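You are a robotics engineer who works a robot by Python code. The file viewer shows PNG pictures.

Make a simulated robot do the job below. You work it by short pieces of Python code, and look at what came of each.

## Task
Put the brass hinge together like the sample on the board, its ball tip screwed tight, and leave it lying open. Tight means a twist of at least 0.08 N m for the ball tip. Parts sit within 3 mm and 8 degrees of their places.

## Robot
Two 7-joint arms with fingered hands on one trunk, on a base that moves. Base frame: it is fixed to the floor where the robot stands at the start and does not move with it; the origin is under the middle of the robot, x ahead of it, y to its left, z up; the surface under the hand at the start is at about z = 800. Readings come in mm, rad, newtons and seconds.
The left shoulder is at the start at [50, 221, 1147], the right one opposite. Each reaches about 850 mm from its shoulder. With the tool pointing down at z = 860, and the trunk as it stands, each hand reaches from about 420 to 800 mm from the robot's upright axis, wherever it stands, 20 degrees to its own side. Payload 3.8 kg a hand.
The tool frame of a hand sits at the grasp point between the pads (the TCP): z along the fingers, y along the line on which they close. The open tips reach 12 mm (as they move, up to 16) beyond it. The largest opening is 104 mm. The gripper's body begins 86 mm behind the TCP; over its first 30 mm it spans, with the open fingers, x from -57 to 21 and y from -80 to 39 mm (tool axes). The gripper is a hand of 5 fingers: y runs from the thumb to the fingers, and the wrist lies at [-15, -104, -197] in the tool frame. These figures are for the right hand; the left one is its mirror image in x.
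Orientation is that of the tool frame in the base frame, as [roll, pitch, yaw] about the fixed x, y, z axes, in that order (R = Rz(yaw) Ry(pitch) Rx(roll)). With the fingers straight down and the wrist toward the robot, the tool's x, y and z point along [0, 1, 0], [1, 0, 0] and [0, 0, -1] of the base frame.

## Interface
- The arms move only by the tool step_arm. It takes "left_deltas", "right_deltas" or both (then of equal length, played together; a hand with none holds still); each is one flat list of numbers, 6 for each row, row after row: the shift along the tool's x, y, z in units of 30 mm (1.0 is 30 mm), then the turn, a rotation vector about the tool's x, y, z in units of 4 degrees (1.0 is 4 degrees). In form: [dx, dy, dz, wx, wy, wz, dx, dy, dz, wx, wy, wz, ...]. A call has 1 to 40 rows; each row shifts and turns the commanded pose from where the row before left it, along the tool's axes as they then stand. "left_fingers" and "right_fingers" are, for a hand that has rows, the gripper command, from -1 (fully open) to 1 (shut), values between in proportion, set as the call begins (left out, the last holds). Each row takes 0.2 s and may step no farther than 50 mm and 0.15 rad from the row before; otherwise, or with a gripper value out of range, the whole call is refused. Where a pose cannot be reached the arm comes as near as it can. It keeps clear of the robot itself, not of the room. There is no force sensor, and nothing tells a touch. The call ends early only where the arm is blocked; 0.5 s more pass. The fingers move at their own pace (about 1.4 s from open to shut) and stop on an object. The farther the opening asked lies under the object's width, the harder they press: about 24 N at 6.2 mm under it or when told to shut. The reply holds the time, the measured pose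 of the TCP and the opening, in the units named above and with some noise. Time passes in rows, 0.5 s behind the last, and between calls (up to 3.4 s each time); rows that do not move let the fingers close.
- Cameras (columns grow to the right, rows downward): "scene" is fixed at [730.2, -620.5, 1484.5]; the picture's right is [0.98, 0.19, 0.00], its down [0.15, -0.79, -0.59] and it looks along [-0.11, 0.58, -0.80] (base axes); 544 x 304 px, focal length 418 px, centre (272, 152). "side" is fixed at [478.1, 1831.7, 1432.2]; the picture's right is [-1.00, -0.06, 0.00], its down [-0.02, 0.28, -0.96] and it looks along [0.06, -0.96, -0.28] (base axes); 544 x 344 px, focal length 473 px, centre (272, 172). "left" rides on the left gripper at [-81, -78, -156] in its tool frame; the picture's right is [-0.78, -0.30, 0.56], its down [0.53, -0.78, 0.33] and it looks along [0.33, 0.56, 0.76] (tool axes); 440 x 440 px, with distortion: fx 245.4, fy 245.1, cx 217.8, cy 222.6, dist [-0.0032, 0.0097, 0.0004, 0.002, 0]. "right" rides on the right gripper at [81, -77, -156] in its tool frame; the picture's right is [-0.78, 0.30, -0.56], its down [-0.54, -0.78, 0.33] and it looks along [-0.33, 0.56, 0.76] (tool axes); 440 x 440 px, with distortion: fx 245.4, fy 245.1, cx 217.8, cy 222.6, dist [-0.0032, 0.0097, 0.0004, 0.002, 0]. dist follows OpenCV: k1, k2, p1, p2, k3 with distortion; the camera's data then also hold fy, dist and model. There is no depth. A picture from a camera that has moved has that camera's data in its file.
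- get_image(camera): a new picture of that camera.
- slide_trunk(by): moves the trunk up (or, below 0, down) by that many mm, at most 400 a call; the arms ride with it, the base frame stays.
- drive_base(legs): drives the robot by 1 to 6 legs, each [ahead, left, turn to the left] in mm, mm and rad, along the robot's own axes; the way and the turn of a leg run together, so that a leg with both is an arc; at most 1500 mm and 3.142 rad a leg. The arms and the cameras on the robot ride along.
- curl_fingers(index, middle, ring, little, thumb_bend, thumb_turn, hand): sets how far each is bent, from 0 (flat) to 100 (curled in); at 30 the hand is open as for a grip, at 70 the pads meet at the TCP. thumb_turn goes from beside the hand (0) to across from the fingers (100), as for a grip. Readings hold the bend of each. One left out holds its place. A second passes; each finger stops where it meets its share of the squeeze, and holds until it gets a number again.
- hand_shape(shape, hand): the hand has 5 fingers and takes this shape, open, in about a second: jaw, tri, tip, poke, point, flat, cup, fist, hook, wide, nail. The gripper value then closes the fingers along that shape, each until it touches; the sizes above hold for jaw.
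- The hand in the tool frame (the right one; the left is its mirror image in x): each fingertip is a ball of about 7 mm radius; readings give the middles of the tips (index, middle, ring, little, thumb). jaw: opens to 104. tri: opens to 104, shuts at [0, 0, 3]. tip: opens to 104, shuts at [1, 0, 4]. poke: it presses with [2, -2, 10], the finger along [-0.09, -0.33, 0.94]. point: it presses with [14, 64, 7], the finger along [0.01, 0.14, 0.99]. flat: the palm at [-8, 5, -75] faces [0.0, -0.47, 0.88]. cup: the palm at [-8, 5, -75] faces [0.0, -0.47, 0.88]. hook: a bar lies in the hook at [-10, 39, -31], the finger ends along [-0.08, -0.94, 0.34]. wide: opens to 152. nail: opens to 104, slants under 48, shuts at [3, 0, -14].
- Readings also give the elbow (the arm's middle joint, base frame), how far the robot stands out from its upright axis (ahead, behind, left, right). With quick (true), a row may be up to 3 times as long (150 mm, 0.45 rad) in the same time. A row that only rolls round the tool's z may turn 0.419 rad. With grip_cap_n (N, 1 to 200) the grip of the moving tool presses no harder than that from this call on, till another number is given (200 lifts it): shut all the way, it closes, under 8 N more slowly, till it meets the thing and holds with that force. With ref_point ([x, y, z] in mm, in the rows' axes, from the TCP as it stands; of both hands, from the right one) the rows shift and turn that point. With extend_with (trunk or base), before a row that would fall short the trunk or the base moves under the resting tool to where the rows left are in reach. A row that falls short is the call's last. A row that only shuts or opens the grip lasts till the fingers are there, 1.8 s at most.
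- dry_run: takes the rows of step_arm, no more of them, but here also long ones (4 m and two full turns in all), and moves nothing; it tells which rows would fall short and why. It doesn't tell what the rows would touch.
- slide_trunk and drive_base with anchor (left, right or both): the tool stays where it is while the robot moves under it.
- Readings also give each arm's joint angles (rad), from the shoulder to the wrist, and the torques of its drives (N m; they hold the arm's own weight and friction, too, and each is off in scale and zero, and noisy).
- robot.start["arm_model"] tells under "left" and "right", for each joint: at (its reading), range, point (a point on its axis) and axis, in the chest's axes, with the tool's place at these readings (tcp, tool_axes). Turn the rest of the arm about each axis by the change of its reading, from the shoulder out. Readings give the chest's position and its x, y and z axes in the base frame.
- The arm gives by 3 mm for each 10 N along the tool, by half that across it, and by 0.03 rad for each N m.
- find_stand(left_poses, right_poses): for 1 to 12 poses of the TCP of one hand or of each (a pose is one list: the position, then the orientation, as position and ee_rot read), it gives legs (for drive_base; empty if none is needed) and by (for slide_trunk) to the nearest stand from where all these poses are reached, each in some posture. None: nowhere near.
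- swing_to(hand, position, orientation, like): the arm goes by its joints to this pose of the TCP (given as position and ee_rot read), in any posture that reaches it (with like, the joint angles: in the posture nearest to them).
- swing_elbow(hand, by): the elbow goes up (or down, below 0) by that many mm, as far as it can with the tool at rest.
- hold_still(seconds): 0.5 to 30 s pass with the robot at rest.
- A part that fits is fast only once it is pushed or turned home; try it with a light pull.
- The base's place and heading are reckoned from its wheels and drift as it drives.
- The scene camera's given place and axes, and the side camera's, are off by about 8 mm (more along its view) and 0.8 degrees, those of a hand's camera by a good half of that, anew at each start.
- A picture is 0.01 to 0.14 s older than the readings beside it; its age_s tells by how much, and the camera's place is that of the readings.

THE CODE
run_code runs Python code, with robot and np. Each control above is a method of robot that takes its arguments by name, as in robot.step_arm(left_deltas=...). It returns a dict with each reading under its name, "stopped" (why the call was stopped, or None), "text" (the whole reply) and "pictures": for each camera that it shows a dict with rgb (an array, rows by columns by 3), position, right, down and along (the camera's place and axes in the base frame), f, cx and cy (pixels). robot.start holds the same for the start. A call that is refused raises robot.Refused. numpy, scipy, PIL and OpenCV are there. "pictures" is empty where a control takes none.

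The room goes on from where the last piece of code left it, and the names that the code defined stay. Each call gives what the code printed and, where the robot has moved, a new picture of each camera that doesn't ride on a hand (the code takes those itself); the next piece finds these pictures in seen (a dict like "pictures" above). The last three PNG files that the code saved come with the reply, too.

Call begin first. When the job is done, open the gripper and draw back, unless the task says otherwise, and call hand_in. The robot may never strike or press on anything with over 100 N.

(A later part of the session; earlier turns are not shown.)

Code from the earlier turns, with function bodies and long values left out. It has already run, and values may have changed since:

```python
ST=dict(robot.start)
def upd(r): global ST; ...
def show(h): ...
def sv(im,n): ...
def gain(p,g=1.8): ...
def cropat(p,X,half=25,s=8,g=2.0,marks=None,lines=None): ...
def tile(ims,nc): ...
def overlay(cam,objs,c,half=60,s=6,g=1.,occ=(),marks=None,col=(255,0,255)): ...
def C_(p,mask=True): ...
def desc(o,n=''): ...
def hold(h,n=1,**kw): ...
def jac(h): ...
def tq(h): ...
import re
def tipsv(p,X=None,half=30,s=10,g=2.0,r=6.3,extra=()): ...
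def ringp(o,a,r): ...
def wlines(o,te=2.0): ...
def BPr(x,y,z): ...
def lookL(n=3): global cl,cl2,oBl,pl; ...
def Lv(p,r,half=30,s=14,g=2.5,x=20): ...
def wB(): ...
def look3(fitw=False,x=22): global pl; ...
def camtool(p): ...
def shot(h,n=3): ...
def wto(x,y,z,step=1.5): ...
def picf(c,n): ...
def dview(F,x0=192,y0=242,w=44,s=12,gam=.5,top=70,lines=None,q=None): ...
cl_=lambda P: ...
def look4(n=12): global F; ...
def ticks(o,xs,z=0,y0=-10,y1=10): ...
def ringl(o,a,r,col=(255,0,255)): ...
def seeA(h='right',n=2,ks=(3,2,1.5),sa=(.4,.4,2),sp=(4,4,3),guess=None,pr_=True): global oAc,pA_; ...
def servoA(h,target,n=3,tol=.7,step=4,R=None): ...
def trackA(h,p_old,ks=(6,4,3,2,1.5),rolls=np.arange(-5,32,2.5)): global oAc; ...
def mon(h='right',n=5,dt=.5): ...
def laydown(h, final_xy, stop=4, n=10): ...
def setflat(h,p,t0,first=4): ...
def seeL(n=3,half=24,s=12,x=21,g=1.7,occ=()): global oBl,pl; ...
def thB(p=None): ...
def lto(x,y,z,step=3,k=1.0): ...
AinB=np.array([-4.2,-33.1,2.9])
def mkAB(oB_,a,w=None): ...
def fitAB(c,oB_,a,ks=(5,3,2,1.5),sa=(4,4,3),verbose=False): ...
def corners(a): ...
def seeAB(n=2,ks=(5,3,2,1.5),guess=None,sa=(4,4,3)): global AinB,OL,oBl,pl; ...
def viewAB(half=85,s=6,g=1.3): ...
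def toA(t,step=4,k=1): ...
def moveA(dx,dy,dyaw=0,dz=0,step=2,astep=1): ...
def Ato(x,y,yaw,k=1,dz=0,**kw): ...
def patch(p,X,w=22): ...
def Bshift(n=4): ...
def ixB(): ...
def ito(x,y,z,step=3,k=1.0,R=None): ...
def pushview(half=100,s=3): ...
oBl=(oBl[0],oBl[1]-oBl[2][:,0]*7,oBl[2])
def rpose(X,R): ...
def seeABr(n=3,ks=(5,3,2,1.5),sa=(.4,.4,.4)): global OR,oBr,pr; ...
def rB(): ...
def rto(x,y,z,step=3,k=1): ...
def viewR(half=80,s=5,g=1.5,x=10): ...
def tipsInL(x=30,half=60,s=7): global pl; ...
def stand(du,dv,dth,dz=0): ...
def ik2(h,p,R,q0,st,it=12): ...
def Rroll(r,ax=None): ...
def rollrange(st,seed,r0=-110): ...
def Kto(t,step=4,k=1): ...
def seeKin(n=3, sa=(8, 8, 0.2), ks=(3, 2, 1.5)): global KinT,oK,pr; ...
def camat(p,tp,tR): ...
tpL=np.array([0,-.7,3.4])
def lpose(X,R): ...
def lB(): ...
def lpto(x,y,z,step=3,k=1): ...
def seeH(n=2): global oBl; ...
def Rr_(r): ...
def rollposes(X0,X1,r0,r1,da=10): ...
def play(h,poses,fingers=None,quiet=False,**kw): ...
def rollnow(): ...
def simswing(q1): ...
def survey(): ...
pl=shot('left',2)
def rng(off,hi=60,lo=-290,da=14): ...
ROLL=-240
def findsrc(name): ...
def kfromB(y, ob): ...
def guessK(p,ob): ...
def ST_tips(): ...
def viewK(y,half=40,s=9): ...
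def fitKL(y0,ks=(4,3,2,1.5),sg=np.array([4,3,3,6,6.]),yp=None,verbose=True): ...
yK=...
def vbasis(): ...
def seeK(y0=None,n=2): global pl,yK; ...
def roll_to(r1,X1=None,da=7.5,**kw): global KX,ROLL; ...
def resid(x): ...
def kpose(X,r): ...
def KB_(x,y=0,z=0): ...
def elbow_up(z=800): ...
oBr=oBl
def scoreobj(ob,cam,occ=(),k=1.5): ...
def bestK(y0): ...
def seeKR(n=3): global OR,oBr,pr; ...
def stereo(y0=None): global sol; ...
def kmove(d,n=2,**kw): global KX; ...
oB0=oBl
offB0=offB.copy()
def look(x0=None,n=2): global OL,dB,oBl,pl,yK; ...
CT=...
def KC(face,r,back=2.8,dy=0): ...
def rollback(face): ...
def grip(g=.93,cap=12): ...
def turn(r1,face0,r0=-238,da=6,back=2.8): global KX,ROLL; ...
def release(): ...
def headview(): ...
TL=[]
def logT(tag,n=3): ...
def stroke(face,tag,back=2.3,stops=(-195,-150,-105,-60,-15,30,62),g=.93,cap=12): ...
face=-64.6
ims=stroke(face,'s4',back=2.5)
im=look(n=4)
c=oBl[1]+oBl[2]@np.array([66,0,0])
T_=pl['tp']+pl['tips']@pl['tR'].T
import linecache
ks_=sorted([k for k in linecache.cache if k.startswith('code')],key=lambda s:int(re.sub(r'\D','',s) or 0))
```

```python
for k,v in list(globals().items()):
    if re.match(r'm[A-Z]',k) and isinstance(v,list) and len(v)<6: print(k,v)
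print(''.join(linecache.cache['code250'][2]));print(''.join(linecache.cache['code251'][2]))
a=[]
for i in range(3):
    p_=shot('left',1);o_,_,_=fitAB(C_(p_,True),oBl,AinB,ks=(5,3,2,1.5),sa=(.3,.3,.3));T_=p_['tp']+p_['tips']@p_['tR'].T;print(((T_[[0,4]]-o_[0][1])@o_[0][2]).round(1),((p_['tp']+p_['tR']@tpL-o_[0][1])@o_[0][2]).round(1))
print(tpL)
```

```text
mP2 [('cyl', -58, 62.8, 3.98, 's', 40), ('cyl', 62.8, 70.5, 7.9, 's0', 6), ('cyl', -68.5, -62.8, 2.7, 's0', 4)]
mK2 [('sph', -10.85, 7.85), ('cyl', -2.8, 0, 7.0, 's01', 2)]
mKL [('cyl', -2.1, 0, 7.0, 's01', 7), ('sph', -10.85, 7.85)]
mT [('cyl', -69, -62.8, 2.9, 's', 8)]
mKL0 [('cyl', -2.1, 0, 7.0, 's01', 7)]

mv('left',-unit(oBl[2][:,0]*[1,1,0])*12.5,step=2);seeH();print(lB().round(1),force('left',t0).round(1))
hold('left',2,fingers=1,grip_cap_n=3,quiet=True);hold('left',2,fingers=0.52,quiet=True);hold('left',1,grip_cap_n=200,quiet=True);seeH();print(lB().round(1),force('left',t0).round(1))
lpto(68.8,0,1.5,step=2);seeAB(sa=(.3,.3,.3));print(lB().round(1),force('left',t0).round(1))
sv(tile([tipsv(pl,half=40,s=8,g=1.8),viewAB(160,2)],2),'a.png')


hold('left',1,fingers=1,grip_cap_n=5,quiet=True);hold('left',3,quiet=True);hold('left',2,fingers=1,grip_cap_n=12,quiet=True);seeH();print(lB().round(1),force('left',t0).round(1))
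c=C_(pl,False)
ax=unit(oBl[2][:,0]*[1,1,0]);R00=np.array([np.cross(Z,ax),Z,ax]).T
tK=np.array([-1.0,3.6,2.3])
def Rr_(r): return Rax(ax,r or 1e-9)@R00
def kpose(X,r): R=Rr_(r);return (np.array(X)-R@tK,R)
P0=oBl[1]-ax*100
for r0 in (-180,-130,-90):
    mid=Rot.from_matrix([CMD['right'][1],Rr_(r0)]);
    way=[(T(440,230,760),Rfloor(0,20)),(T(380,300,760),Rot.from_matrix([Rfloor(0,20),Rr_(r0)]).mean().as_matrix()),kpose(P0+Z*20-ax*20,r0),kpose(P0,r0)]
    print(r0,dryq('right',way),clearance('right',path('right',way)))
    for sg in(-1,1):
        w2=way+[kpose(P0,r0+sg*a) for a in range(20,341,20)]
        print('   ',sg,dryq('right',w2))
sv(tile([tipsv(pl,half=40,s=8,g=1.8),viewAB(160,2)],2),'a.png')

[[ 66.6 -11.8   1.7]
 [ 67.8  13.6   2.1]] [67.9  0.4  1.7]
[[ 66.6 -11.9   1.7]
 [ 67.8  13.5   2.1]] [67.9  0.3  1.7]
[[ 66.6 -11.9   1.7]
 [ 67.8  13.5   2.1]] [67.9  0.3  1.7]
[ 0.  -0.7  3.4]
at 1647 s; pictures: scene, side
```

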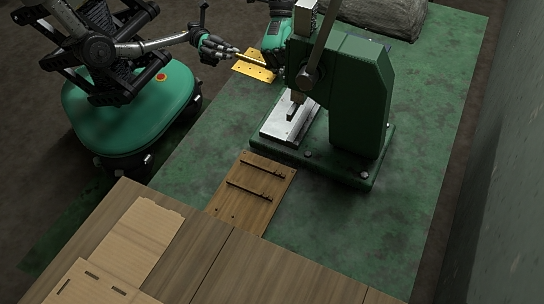

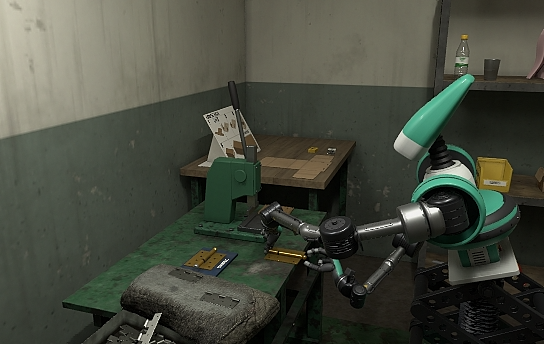

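```python
hold('left',3,fingers=1,grip_cap_n=20,quiet=True);look()
CT['x']=[0,0,.6,.8,.8,.8,.8,.8,.8]
face=-63.4
rollback(face);roll_to(-238,KC(face,-238,.8));ims=[look(-63.7)];logT('s5open')
grip(.96,16);ims.append(look());logT('s5')
for r1 in (-195,-150,-105):
    turn(r1,face,back=.8);ims.append(look());logT('s5')
    if np.abs(dB).max()>2.5 or np.abs(yK[3:]).max()>7: print('check!');break
sv(tile(ims,3),'a.png');sv(gain(pl,1.3)['rgb'],'b.png')
```

```text
r   62 face [-64.15  -0.12  -0.32] tilt [ 0.2 -0.2] sc 0.54 | hinge end moved [ 0.92 -0.54  0.53] | cmd [-74.6  -1.3  -0.4] Fl [ 2.3 -0.6 -0. ] w 27.2 11.8
elbow 754.9 -> 799.8
r -238 face [-64.22  -0.05  -0.01] tilt [ 0.2 -0.3] sc 0.49 | hinge end moved [ 1.31 -0.92  0.47] | cmd [-64.2  -0.3  -1.7] Fl [ 1.1  0.2 -0.1] w 27.2 11.3
      tr [12.84  -2.053  5.483  0.35  -0.58  -0.833 -0.097] tl [ 0.093 -0.093  0.06 ] tips [[8.2, 20.9], [-8.7, 20.9], [-0.6, -22.4]] ltips [[-1.2, 11.5, 2.9], [-0.1, -13.2, 3.4]]
  grip w 9.8 [[9.0, 9.4, 2.6], [-9.0, 11.0, 4.3], [0.5, -10.9, 2.0]]
r -238 face [-63.57   0.12  -0.17] tilt [ 0. -0.] sc 0.49 | hinge end moved [1.07 0.19 0.34] | cmd [-64.2  -0.3  -1.7] Fl [ 1.4 -0.1 -0.4] w 9.8 11.3
      tr [13.737 -1.86   5.697 -0.243 -0.877 -0.72  -0.12 ] tl [ 0.12  -0.157  0.097] tips [[9.0, 9.4], [-9.0, 11.0], [0.5, -10.9]] ltips [[-1.2, 11.5, 2.9], [-0.1, -13.2, 3.4]]
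r -195 face [-62.86  -0.46   0.24] tilt [-1.6  1.1] sc 0.52 | hinge end moved [ 0.8  -0.01  0.23] | cmd [-63.5  -0.6  -1.3] Fl [ 2.5 -0.2 -0.3] w 10.9 11.1
      tr [13.813 -0.95   6.96   0.977 -1.1   -0.533 -0.073] tl [ 0.237 -0.417  0.15 ] tips [[8.6, 9.9], [-8.4, 10.7], [0.2, -11.0]] ltips [[-0.7, 10.7, 4.0], [-0.4, -13.5, 1.9]]
r -150 face [-62.71  -0.24   0.27] tilt [0.  0.4] sc 0.50 | hinge end moved [ 0.63 -0.99  0.34] | cmd [-63.2  -0.2  -0.9] Fl [2.9 0.1 0.2] w 8.9 11.1
      tr [12.627 -0.253  7.297  2.357 -1.15  -0.22  -0.05 ] tl [ 0.28  -0.443  0.17 ] tips [[8.0, 10.9], [-8.7, 10.6], [-0.4, -10.2]] ltips [[-0.7, 10.7, 4.0], [-0.4, -13.5, 1.9]]
r -105 face [-62.52  -0.08  -0.04] tilt [-1.4  0.7] sc 0.43 | hinge end moved [ 0.56 -0.98  0.43] | cmd [-63.1   0.6  -0.8] Fl [ 3.4  0.  -0.2] w 8.8 11.1
      tr [10.08   1.073  6.12   3.367 -0.45  -0.483  0.057] tl [ 0.353 -0.503  0.213] tips [[7.9, 8.5], [-8.7, 10.6], [-0.8, -10.0]] ltips [[-0.7, 10.7, 4.0], [-0.4, -13.5, 1.9]]
at 1683 s; pictures: scene, side, a.png, b.png
```

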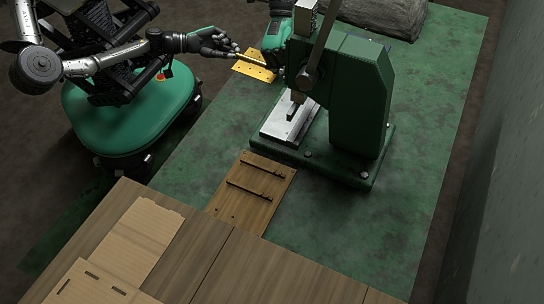

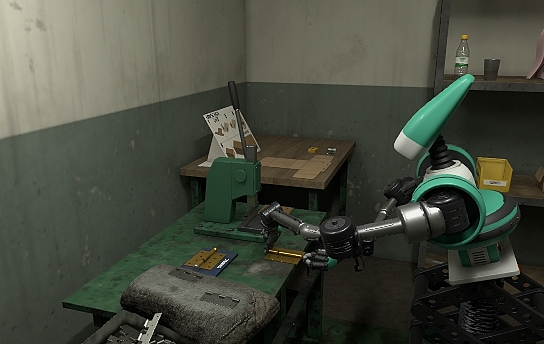

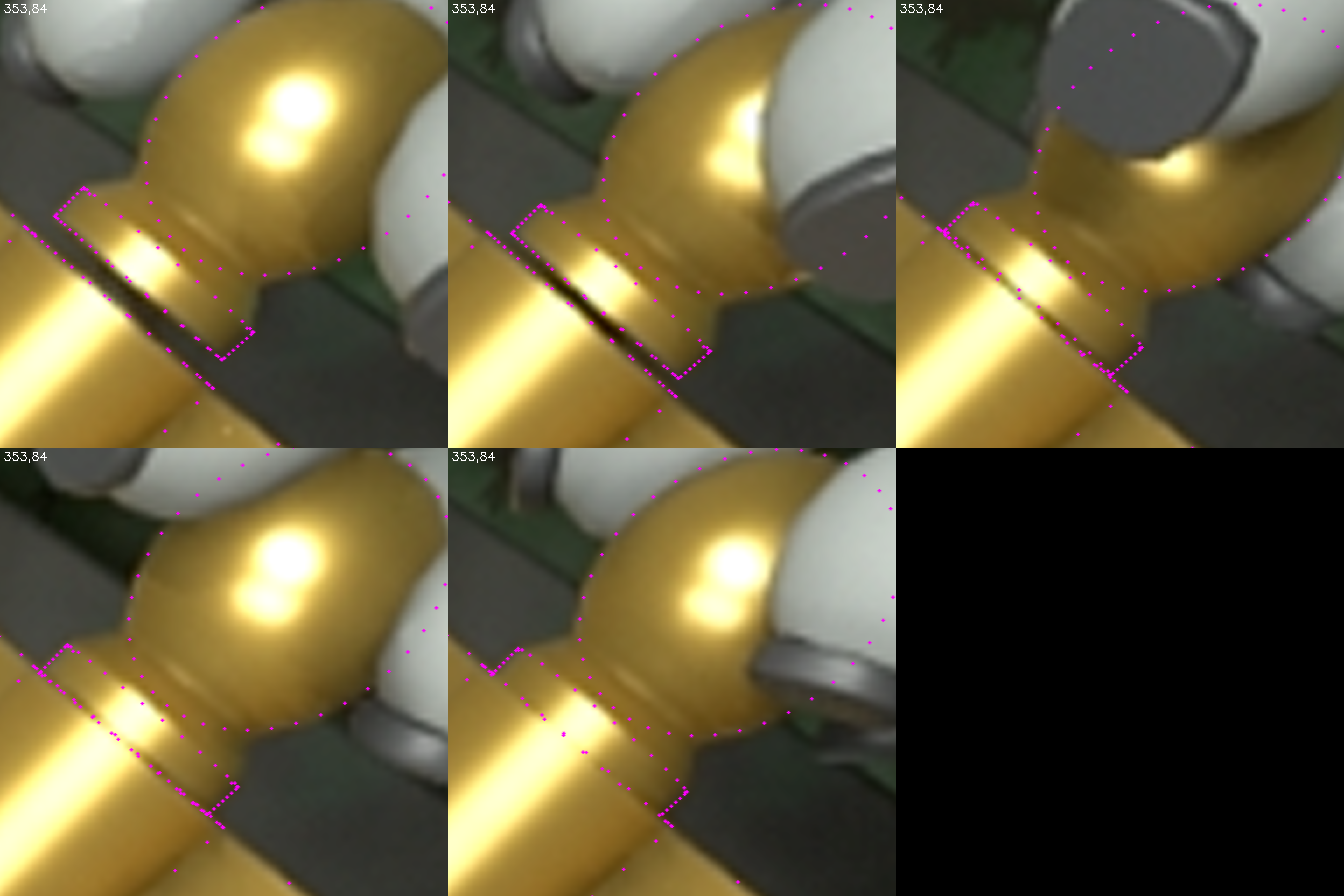

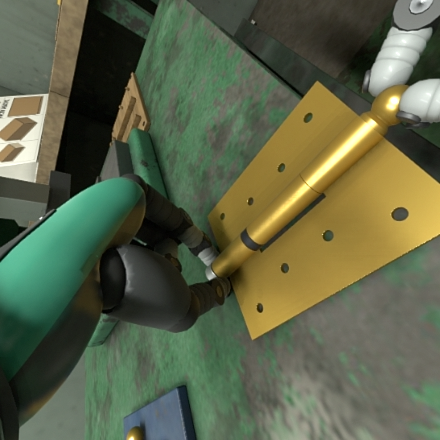

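```python
CT['x']=[0,0,.3,.3,.3,.2,.1,0,0]
ims=[]
for r1 in (-60,-15,30,62):
    turn(r1,face,back=.8);ims.append(look());logT('s5')
    if np.abs(dB).max()>2.5 or np.abs(yK[3:]).max()>7: print('check!');break
release();upd(robot.hold_still(seconds=3));ims.append(look(-63.5,n=3));ims.append(cropat(pl,oBl[1]+oBl[2]@np.array([64,0,0]),20,11,2.2))
sv(tile(ims,3),'a.png')
```

```text
r  -60 face [-62.64   0.03  -0.04] tilt [-0.   0.4] sc 0.42 | hinge end moved [ 0.76 -0.37  0.54] | cmd [-63.6   0.6  -0.7] Fl [ 3.8 -0.4 -1.3] w 9.4 11.1
      tr [ 8.61   0.747  4.617  3.26   0.157 -0.153  0.137] tl [ 0.38  -0.507  0.2  ] tips [[8.3, 8.8], [-8.0, 11.1], [0.1, -9.7]] ltips [[-0.7, 10.7, 4.0], [-0.4, -13.5, 1.9]]
r  -15 face [-62.7    0.06  -0.09] tilt [ 0.1 -0.8] sc 0.43 | hinge end moved [0.89 0.09 0.52] | cmd [-63.6  -0.5  -0.6] Fl [ 3.3 -0.4 -0.6] w 7.5 11.1
      tr [ 8.733 -0.903  4.17   3.403  0.087 -0.327 -0.067] tl [ 0.33  -0.493  0.167] tips [[8.0, 9.9], [-8.6, 11.8], [0.9, -8.4]] ltips [[-0.7, 10.7, 4.0], [-0.4, -13.5, 1.9]]
r   30 face [-62.42  -0.08  -0.01] tilt [-1.4  0.7] sc 0.41 | hinge end moved [ 0.82 -0.18  0.45] | cmd [-63.6  -1.   -0.5] Fl [ 3.6 -0.5 -1. ] w 6.5 11.2
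      tr [ 8.343 -3.6    2.933  4.02  -0.107  0.197 -0.163] tl [ 0.357 -0.527  0.21 ] tips [[8.5, 9.2], [-8.6, 11.8], [1.0, -9.1]] ltips [[-0.7, 10.7, 4.0], [-0.4, -13.5, 1.9]]
r   62 face [-62.47   0.02  -0.08] tilt [-1.2  0.6] sc 0.43 | hinge end moved [0.93 0.47 0.53] | cmd [-63.6  -1.3  -0.5] Fl [ 3.  -0.1 -0.2] w 6.7 11.2
      tr [ 8.81  -5.893  1.99   5.287 -0.753  0.337 -0.127] tl [ 0.22  -0.567  0.2  ] tips [[9.1, 8.8], [-8.0, 11.4], [0.2, -9.0]] ltips [[-0.5, 11.3, 3.0], [0.2, -14.4, 3.1]]
r   62 face [-62.76  -0.05   0.01] tilt [-1.4  0.7] sc 0.58 | hinge end moved [0.71 1.4  0.21] | cmd [-72.4  -1.2  -0.4] Fl [ 2.9 -0.4  1. ] w 30.6 10.7
at 1707 s; pictures: scene, side, a.png
```

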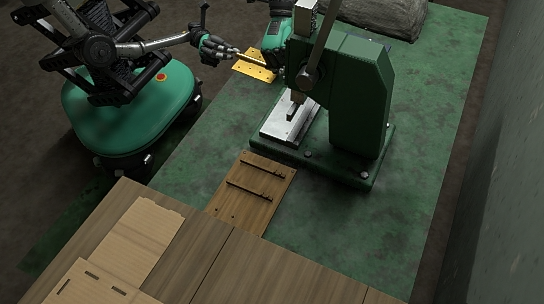

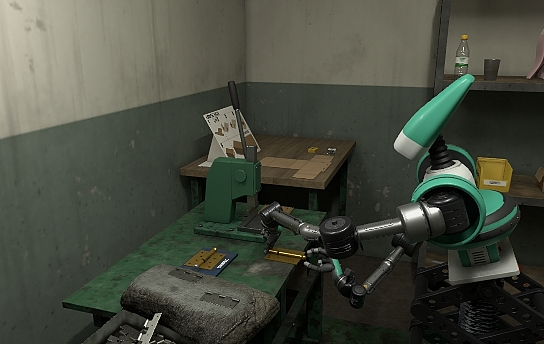

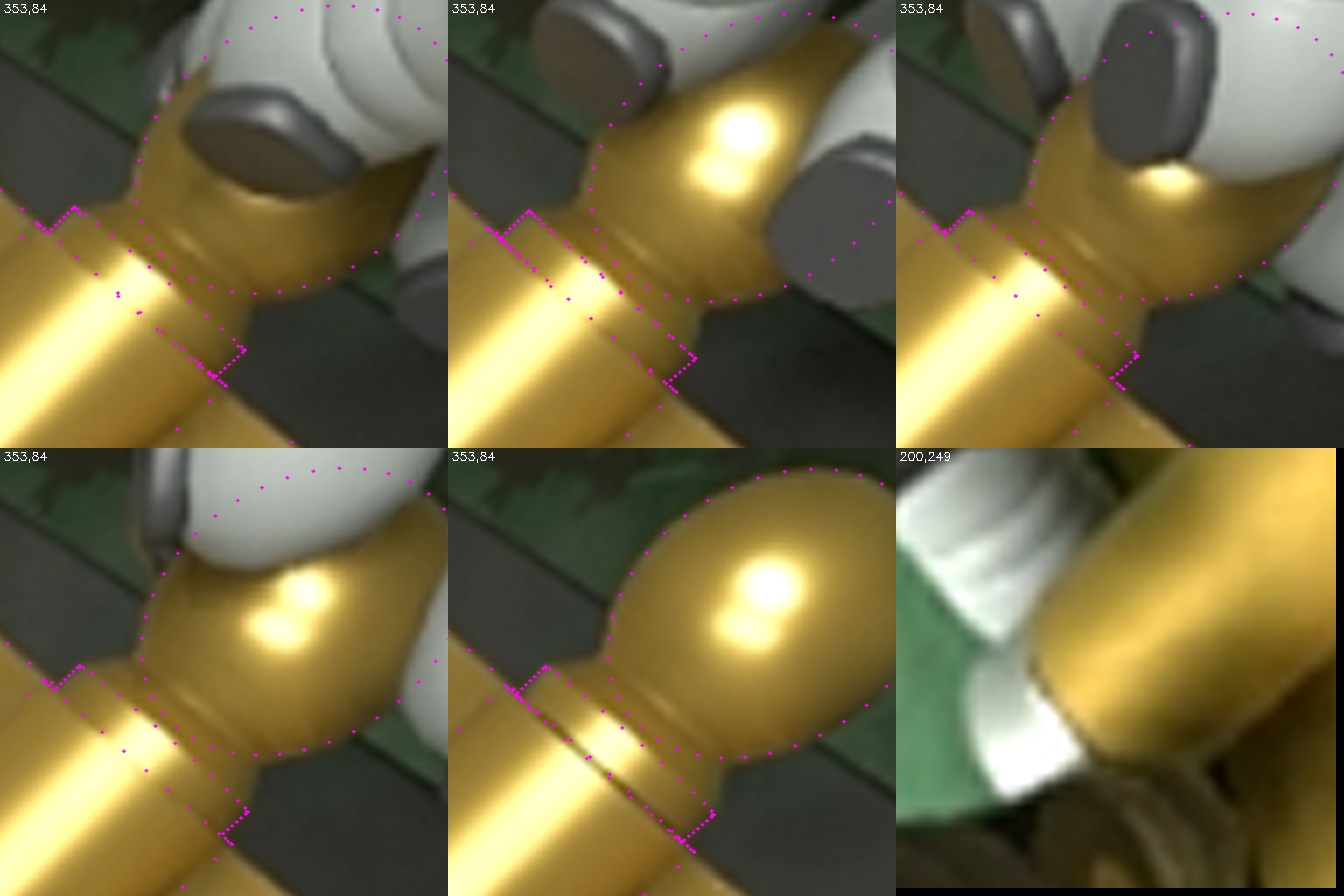

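```python
def twist(e,b):
    w=np.array([.3,.3,.2,.2,.05,.05,.012]);d=e['tr']-b['tr'];J=e['J']
    Bx=oB0[2];A=np.hstack([J[:3].T@Bx,J[3:].T@Bx])   # wrench exerted by the hand, hinge axes
    pri=np.diag([1/8,1/8,1/8,1/1.,1/.06,1/.06])
    M=np.vstack([A/w[:,None],pri]);x=np.linalg.lstsq(M,np.r_[d/w,np.zeros(6)],rcond=None)[0];sd=np.sqrt(np.diag(np.linalg.inv(M.T@M)))
    return x,sd[3],np.abs(e['q']-b['q']).max()
def cmp(tag,bases=('s4','s5')):
    for e in TL:
        if e['tag']!=tag: continue
        o=[]
        for bt in bases:
            for b in TL:
                if b['tag']==bt and b['r']==e['r'] and bt!=tag:
                    x,sd,dq=twist(e,b);o.append('%s: F %s twist %.3f (sd %.3f, dq %.2f)'%(bt,x[:3].round(1),x[3],sd,dq))
        print(e['r'],' | '.join(o))
cmp('s5')
face=-62.8
CT['x']=[0,0,.4,.5,.5,.4,.3,.2,.2]
rollback(face);roll_to(-238,KC(face,-238,.8));ims=[look(-63.2)];logT('s6open')
grip(.96,16);ims.append(look());logT('s6')
for r1 in (-195,-150,-105):
    turn(r1,face,back=.8);ims.append(look());logT('s6')
    if np.abs(dB).max()>3 or np.abs(yK[3:]).max()>7: print('check!');break
cmp('s6')
sv(tile(ims,3),'a.png');sv(gain(pl,1.3)['rgb'],'b.png')
```

```text
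-238 s4: F [ 0.8  0.7 -0. ] twist -0.001 (sd 0.034, dq 0.03)
-195 s4: F [-0.5  0.7 -0.4] twist -0.002 (sd 0.035, dq 0.03)
-150 s4: F [-0.4  0.2  0.1] twist -0.004 (sd 0.035, dq 0.03)
-105 s4: F [-0.4 -0.3  0.5] twist -0.008 (sd 0.038, dq 0.05)
-60 s4: F [-1.   0.1 -1.7] twist 0.007 (sd 0.036, dq 0.05)
-15 s4: F [-2.  -1.6 -0.6] twist 0.007 (sd 0.035, dq 0.03)
30 s4: F [-2.3  0.7 -2.4] twist -0.013 (sd 0.033, dq 0.04)
62 s4: F [-3.   1.1  1.8] twist -0.008 (sd 0.033, dq 0.01)
elbow 762.1 -> 792.5
r -238 face [-62.73  -0.01   0.25] tilt [-0.1  0.3] sc 0.48 | hinge end moved [1.26 1.09 0.26] | cmd [-63.6  -0.3  -1.7] Fl [1.5 0.1 0.7] w 30.6 11.0
      tr [12.843 -2.053  5.433  0.35  -0.563 -0.843 -0.093] tl [ 0.097 -0.28   0.127] tips [[8.6, 20.1], [-7.6, 20.9], [-0.3, -21.4]] ltips [[-1.1, 10.4, 2.8], [0.1, -13.1, 3.2]]
  grip w 10.1 [[8.1, 8.8, 2.4], [-8.8, 11.9, 2.9], [0.3, -10.1, 1.6]]
r -238 face [-63.22   0.    -0.21] tilt [-0.3 -0.1] sc 0.49 | hinge end moved [1.18 1.27 0.23] | cmd [-63.6  -0.3  -1.7] Fl [ 2.4 -0.3  0.1] w 9.6 11.4
      tr [13.473 -1.697  5.49  -0.267 -0.763 -0.64  -0.133] tl [ 0.15  -0.387  0.13 ] tips [[8.1, 8.8], [-8.8, 11.9], [0.3, -10.1]] ltips [[-1.1, 10.4, 2.8], [0.1, -13.1, 3.2]]
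r -195 face [-62.62  -0.36   0.26] tilt [-0.3  0.5] sc 0.50 | hinge end moved [0.72 0.53 0.29] | cmd [-63.2  -0.6  -1.3] Fl [ 4.  -0.6 -0. ] w 9.7 11.4
      tr [13.767 -0.263  6.68   0.327 -0.983 -0.647 -0.03 ] tl [ 0.337 -0.627  0.207] tips [[8.1, 8.8], [-8.8, 10.7], [-0.1, -10.0]] ltips [[-1.1, 10.4, 2.8], [-1.3, -12.7, 3.4]]
r -150 face [-62.36  -0.29   0.19] tilt [-1.6  1.5] sc 0.45 | hinge end moved [ 0.66 -0.79  0.19] | cmd [-63.1  -0.2  -0.9] Fl [ 3.3 -0.3  0.1] w 11.4 11.3
      tr [12.507  0.073  7.11   2.103 -1.04  -0.337  0.   ] tl [ 0.293 -0.567  0.197] tips [[8.1, 8.8], [-9.1, 11.0], [-0.9, -10.0]] ltips [[-1.1, 10.4, 2.8], [-1.3, -12.7, 3.4]]
r -105 face [-62.4   -0.18   0.02] tilt [-1.3  0.8] sc 0.49 | hinge end moved [ 0.67 -1.17  0.17] | cmd [-63.1   0.6  -0.8] Fl [ 3.6 -0.4  0.1] w 10.8 11.3
      tr [10.263  1.167  6.33   3.33  -0.493 -0.6    0.053] tl [ 0.34  -0.587  0.217] tips [[8.0, 8.7], [-9.1, 11.0], [-0.8, -10.4]] ltips [[-1.1, 10.4, 2.8], [-1.3, -12.7, 3.4]]
-238 s4: F [ 1.   0.5 -0.7] twist -0.006 (sd 0.034, dq 0.03) | s5: F [ 0.1 -0.2 -0.7] twist -0.005 (sd 0.034, dq 0.00)
-195 s4: F [ 0.6 -0.3 -1.3] twist 0.011 (sd 0.035, dq 0.02) | s5: F [ 1.2 -1.  -0.9] twist 0.014 (sd 0.035, dq 0.01)
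-150 s4: F [-0.3 -0.4 -0.3] twist 0.023 (sd 0.035, dq 0.02) | s5: F [ 0.1 -0.6 -0.4] twist 0.027 (sd 0.035, dq 0.01)
-105 s4: F [-0.3 -0.7  0.8] twist 0.007 (sd 0.038, dq 0.06) | s5: F [ 0.1 -0.4  0.4] twist 0.015 (sd 0.038, dq 0.02)
at 1740 s; pictures: scene, side, a.png, b.png
```

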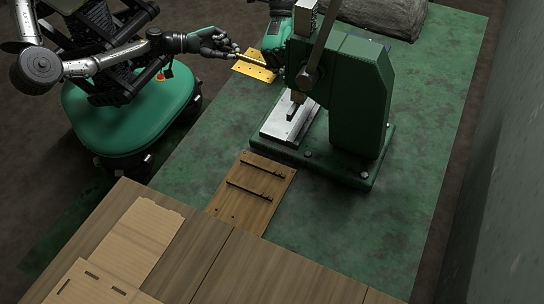

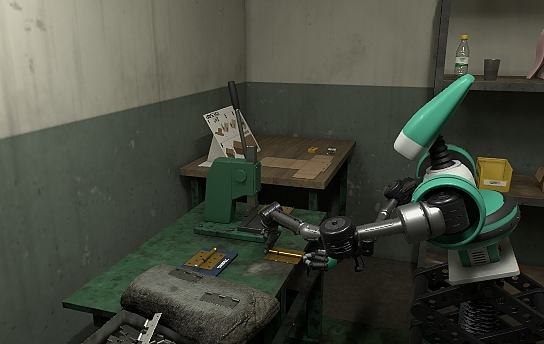

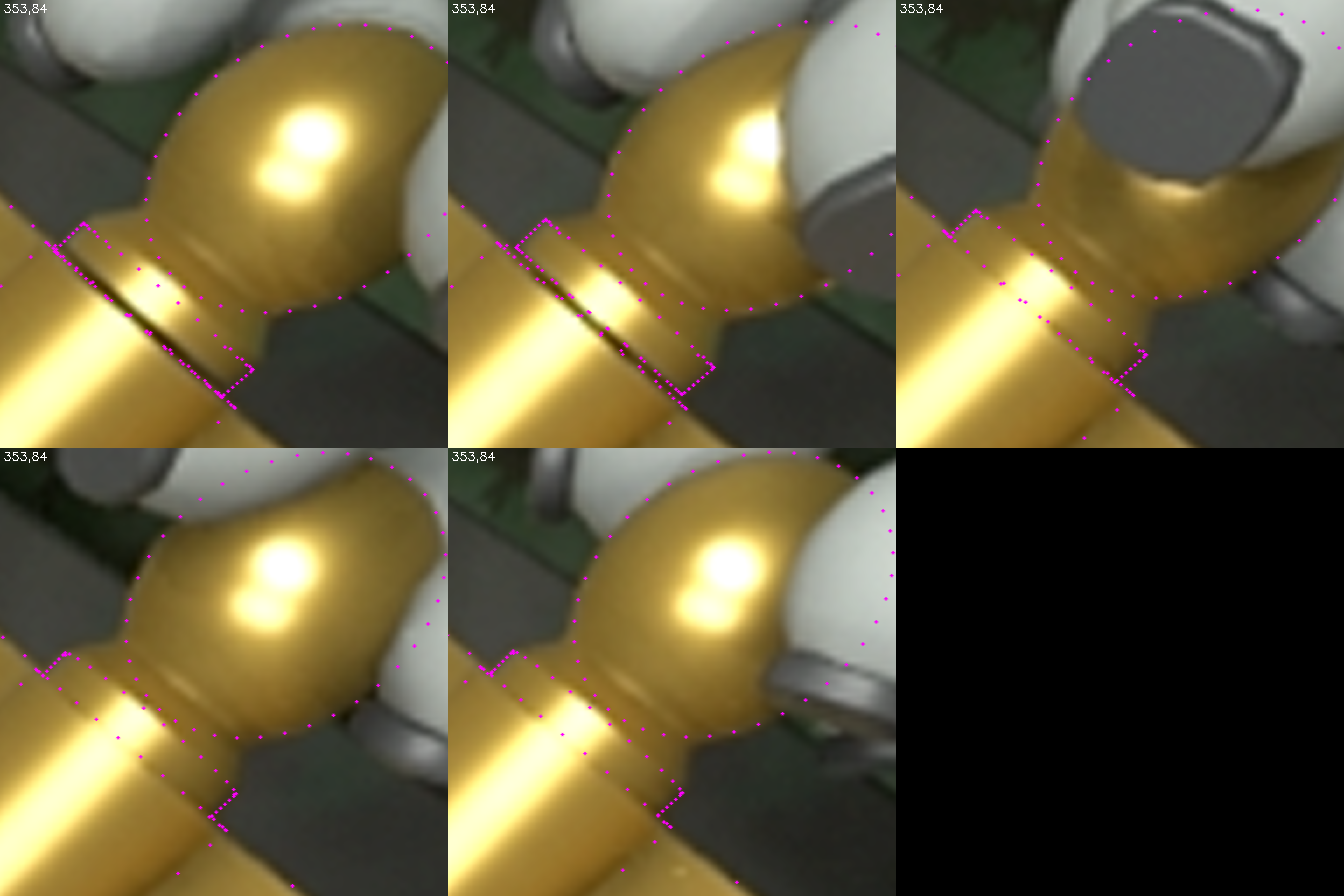

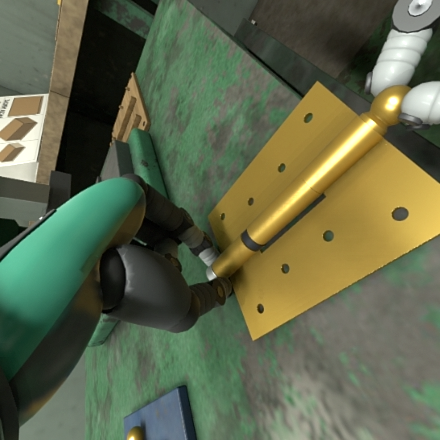

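```python
ims=[]
def leaves():
    return 'B roll %.1f A rel %s'%(np.degrees(np.arcsin(oBl[2][2,1])),'')
for r1 in (-60,-15,30,62):
    turn(r1,face,back=.8);ims.append(look());logT('s6')
    if np.abs(dB).max()>3 or np.abs(yK[3:]).max()>7: print('check!');break
cmp('s6')
sv(tile(ims,4),'a.png');sv(gain(pl,1.3)['rgb'],'b.png')
```

```text
r  -60 face [-62.43  -0.22   0.03] tilt [-1.   0.5] sc 0.43 | hinge end moved [ 0.7  -1.15  0.12] | cmd [-63.2   0.6  -0.7] Fl [ 3.8 -0.5 -0.1] w 7.3 11.3
      tr [ 9.353  1.133  5.48   3.54  -0.013 -0.75   0.053] tl [ 0.357 -0.59   0.213] tips [[8.5, 8.4], [-8.4, 12.2], [0.2, -10.0]] ltips [[-1.1, 10.4, 2.8], [-1.3, -12.7, 3.4]]
r  -15 face [-61.77  -0.53   0.4 ] tilt [0.4 0.4] sc 0.38 | hinge end moved [ 0.81 -3.63 -0.06] | cmd [-63.3  -0.5  -0.6] Fl [ 3.7 -0.1 -0. ] w 8.3 10.4
      tr [ 8.31   0.187  4.347  2.507  0.61  -0.347 -0.09 ] tl [ 0.347 -0.62   0.167] tips [[8.5, 8.4], [-9.5, 12.3], [0.7, -8.2]] ltips [[-1.1, 10.4, 2.8], [-0.8, -12.9, 3.2]]
check!
-238 s4: F [ 1.   0.5 -0.7] twist -0.006 (sd 0.034, dq 0.03) | s5: F [ 0.1 -0.2 -0.7] twist -0.005 (sd 0.034, dq 0.00)
-195 s4: F [ 0.6 -0.3 -1.3] twist 0.011 (sd 0.035, dq 0.02) | s5: F [ 1.2 -1.  -0.9] twist 0.014 (sd 0.035, dq 0.01)
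-150 s4: F [-0.3 -0.4 -0.3] twist 0.023 (sd 0.035, dq 0.02) | s5: F [ 0.1 -0.6 -0.4] twist 0.027 (sd 0.035, dq 0.01)
-105 s4: F [-0.3 -0.7  0.8] twist 0.007 (sd 0.038, dq 0.06) | s5: F [ 0.1 -0.4  0.4] twist 0.015 (sd 0.038, dq 0.02)
-60 s4: F [-1.4 -1.7  0.4] twist 0.031 (sd 0.036, dq 0.04) | s5: F [-0.5 -1.8  2.1] twist 0.024 (sd 0.036, dq 0.01)
-15 s4: F [-0.9 -2.8 -2.3] twist 0.050 (sd 0.036, dq 0.03) | s5: F [ 1.1 -1.3 -1.7] twist 0.043 (sd 0.036, dq 0.01)
at 1748 s; pictures: scene, side, a.png, b.png
```

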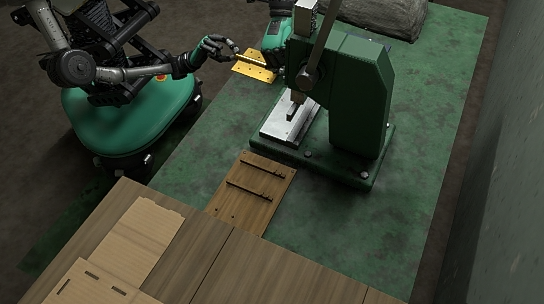

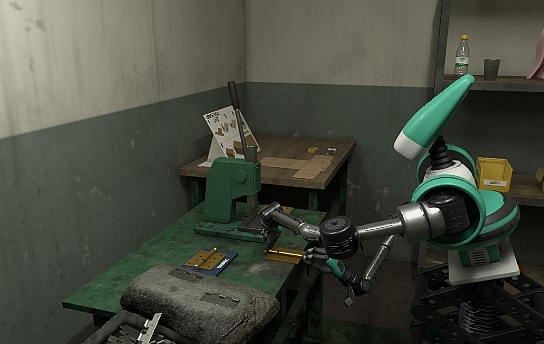

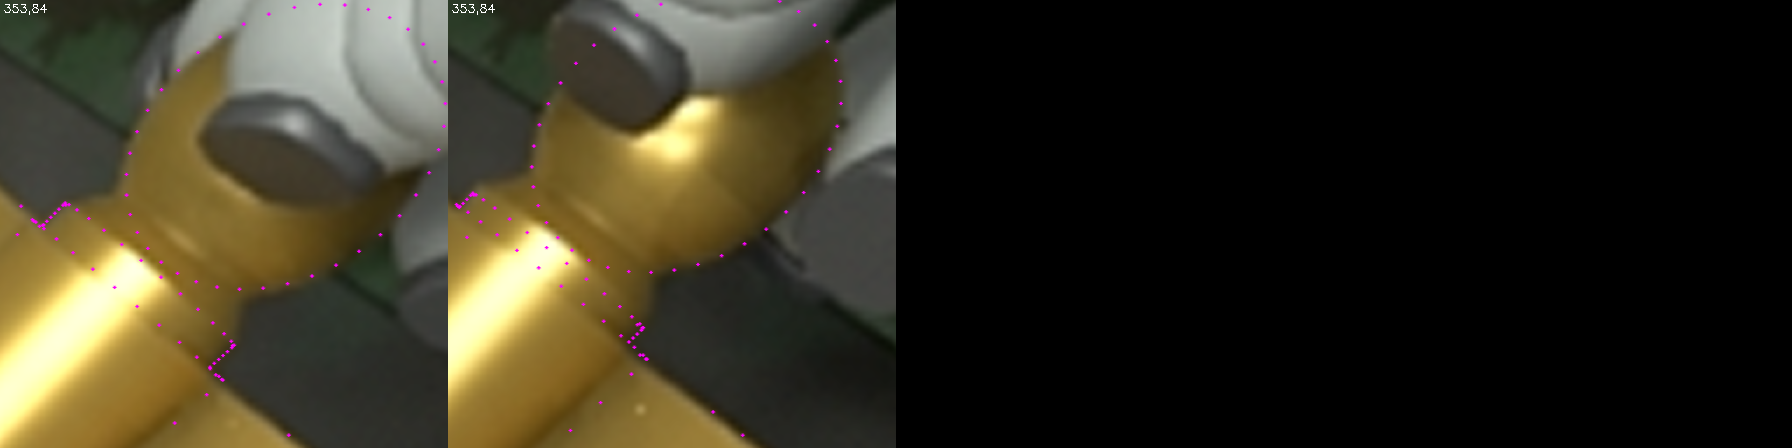

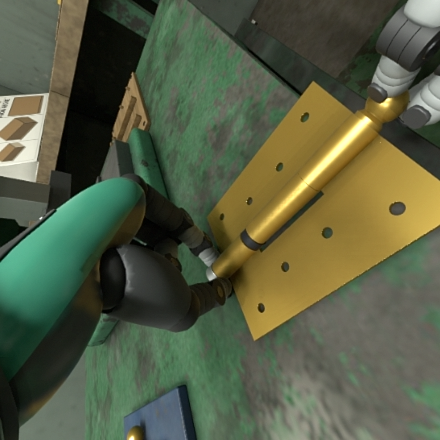

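```python
im=look(n=4)
c=oBl[1]+oBl[2]@np.array([-66,0,0])
sv(tile([cropat(pl,c,32,14,1.1),cropat(pl,oBl[1]+oBl[2]@np.array([66,0,0]),32,14,2.0)],2),'a.png')
sv(overlay(C_(pl,False),list(OL),oBl[1]+oBl[2]@np.array([-15,0,0]),150,4,1.2),'b.png')
desc(oBl,'B');logT('x');show('right');show('left')
```

```text
r  -15 face [-62.18  -0.32   0.16] tilt [-2.6  1. ] sc 0.48 | hinge end moved [ 0.97 -4.28 -0.13] | cmd [-63.3  -0.5  -0.6] Fl [ 3.7 -0.5 -0.3] w 9.0 10.4
B p [444.47 381.74 677.47] yaw 0.27 pitch -0.29 roll -0.28
      tr [ 8.29   0.327  4.353  2.513  0.603 -0.37  -0.1  ] tl [ 0.34  -0.61   0.173] tips [[8.5, 8.4], [-9.5, 12.3], [-0.1, -9.5]] ltips [[-1.1, 10.4, 2.8], [-0.8, -12.9, 3.2]]
right pos [449.2 279.9 671.8] err [-4.259  2.352 -0.213] aerr [-0.363 -0.572  0.455] w 9.0 q [ 0.869  0.403 -1.532  1.422 -1.758 -1.48   1.899] t 1749.8
left pos [592.1 235.3 680.4] err [-0.408  0.447  2.69 ] aerr [-0.334 -0.137  0.3  ] w 10.4 q [ 1.613  0.314 -1.363  1.047  1.651 -0.883 -1.162] t 1749.8
at 1750 s; pictures: scene, side, a.png, b.png
```

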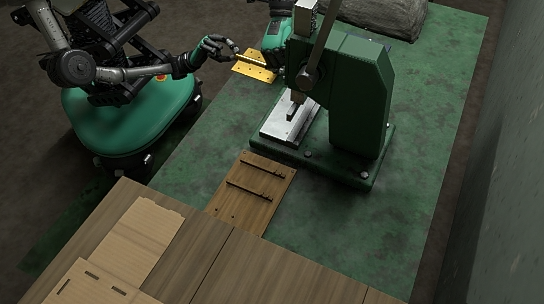

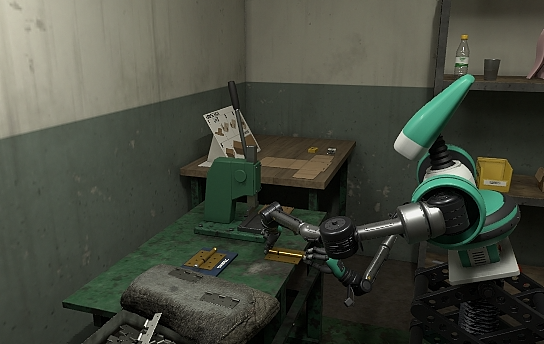

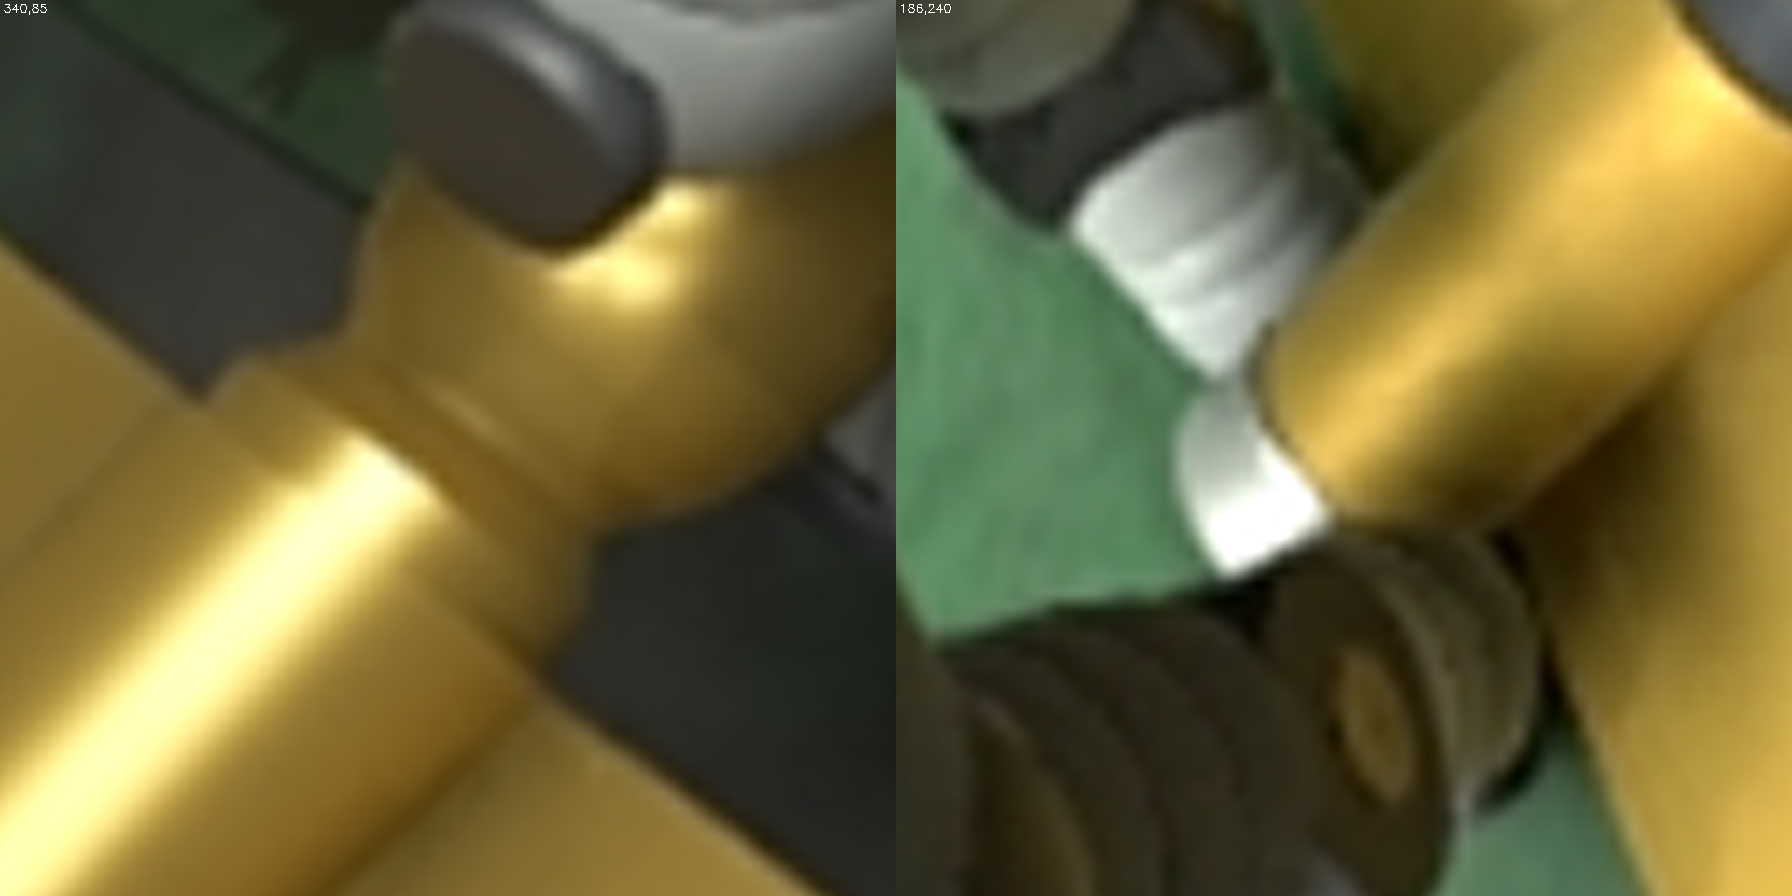

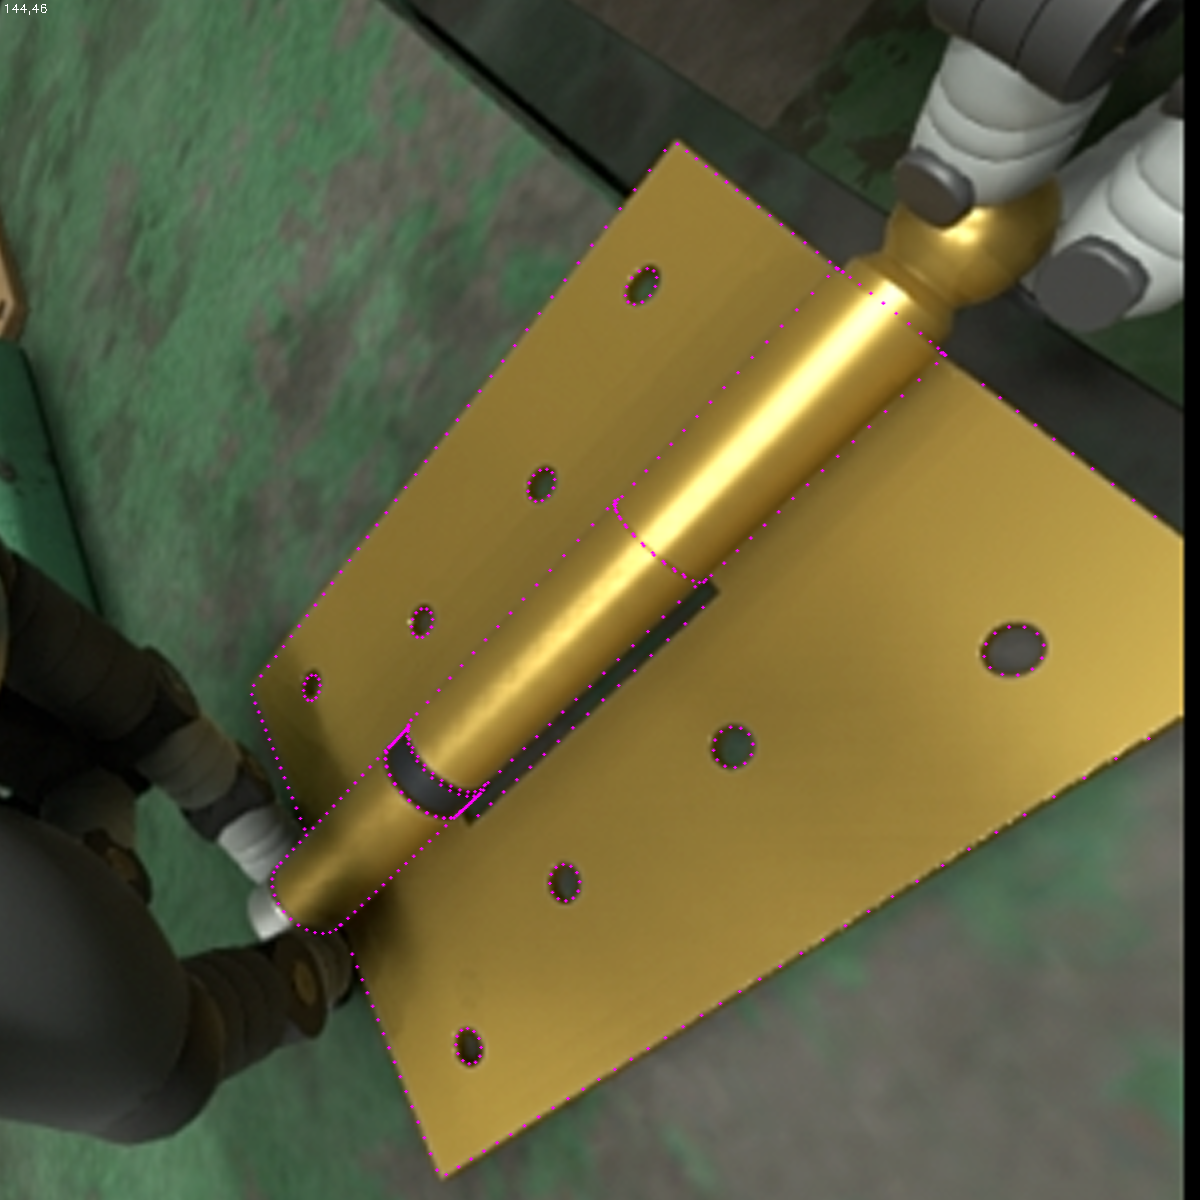

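```python
pr=shot('right',2);im0=tipsv(pr,half=32,s=7,g=1.8)
kmove([0,3.0,0],n=4);look();release();upd(robot.hold_still(seconds=2));im1=look(-62.8,n=3)
CT['x']=[0,0,.4,.5,.5,.4,.3,.2,.2]
rollback(face)
DY=dB[1]-0.3
def KC(face,r,back=2.8,dy=0):
    c=[np.interp(r,CT['r'],CT[k]) for k in 'xyz']
    return oB0[1]+oB0[2]@(np.array([face-back+c[0]-10.85,c[1]+DY,c[2]+DZ])-offB0)
DZ=0
roll_to(-238,KC(face,-238,.8));im2=look(-62.8)
def ballintool():
    global pr,oBr,OR
    pr=shot('right',3);c=C_(pr,True);OR,a,w=fitAB(c,oBr,AinB,ks=(8,6,4,3,2,1.5),sa=(.3,.3,.3));oBr=OR[0]
    b=oBr[1]+oBr[2]@np.array([-62.8-10.85,0,0]);t=pr['tR'].T@(b-pr['tp']);print('  ball in tool',t.round(1),'axis',np.degrees(pr['tR'].T@oBr[2][:,0])[:2].round(1))
    return t,overlay(C_(pr,False),OR+[([('sph',0,7.85)],b,oBr[2])],b,32,7,1.5)
t,im3=ballintool()
sv(tile([im0,im1,im2,im3],4),'a.png')
```

```text
r  -15 face [-62.37  -0.3    0.15] tilt [-1.   0.7] sc 0.45 | hinge end moved [ 0.95 -4.2  -0.35] | cmd [-63.4   2.5  -0.6] Fl [ 4.1 -0.2 -0.6] w 7.3 10.4
r  -15 face [-62.59  -0.04   0.11] tilt [-0.5  0. ] sc 0.55 | hinge end moved [ 1.03 -3.91 -0.3 ] | cmd [-72.2   2.2  -0.6] Fl [2.4 0.  0.3] w 27.6 10.5
elbow 757.7 -> 800.4
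r -238 face [-62.63  -0.02  -0.04] tilt [-1.4  0.9] sc 0.48 | hinge end moved [ 1.44 -3.89  0.22] | cmd [-63.6  -4.5  -1.7] Fl [ 1.4  0.3 -0. ] w 27.6 11.4
  ball in tool [-0.5  1.2  5.1] axis [-1.  -1.2]
at 1772 s; pictures: scene, side, a.png
```

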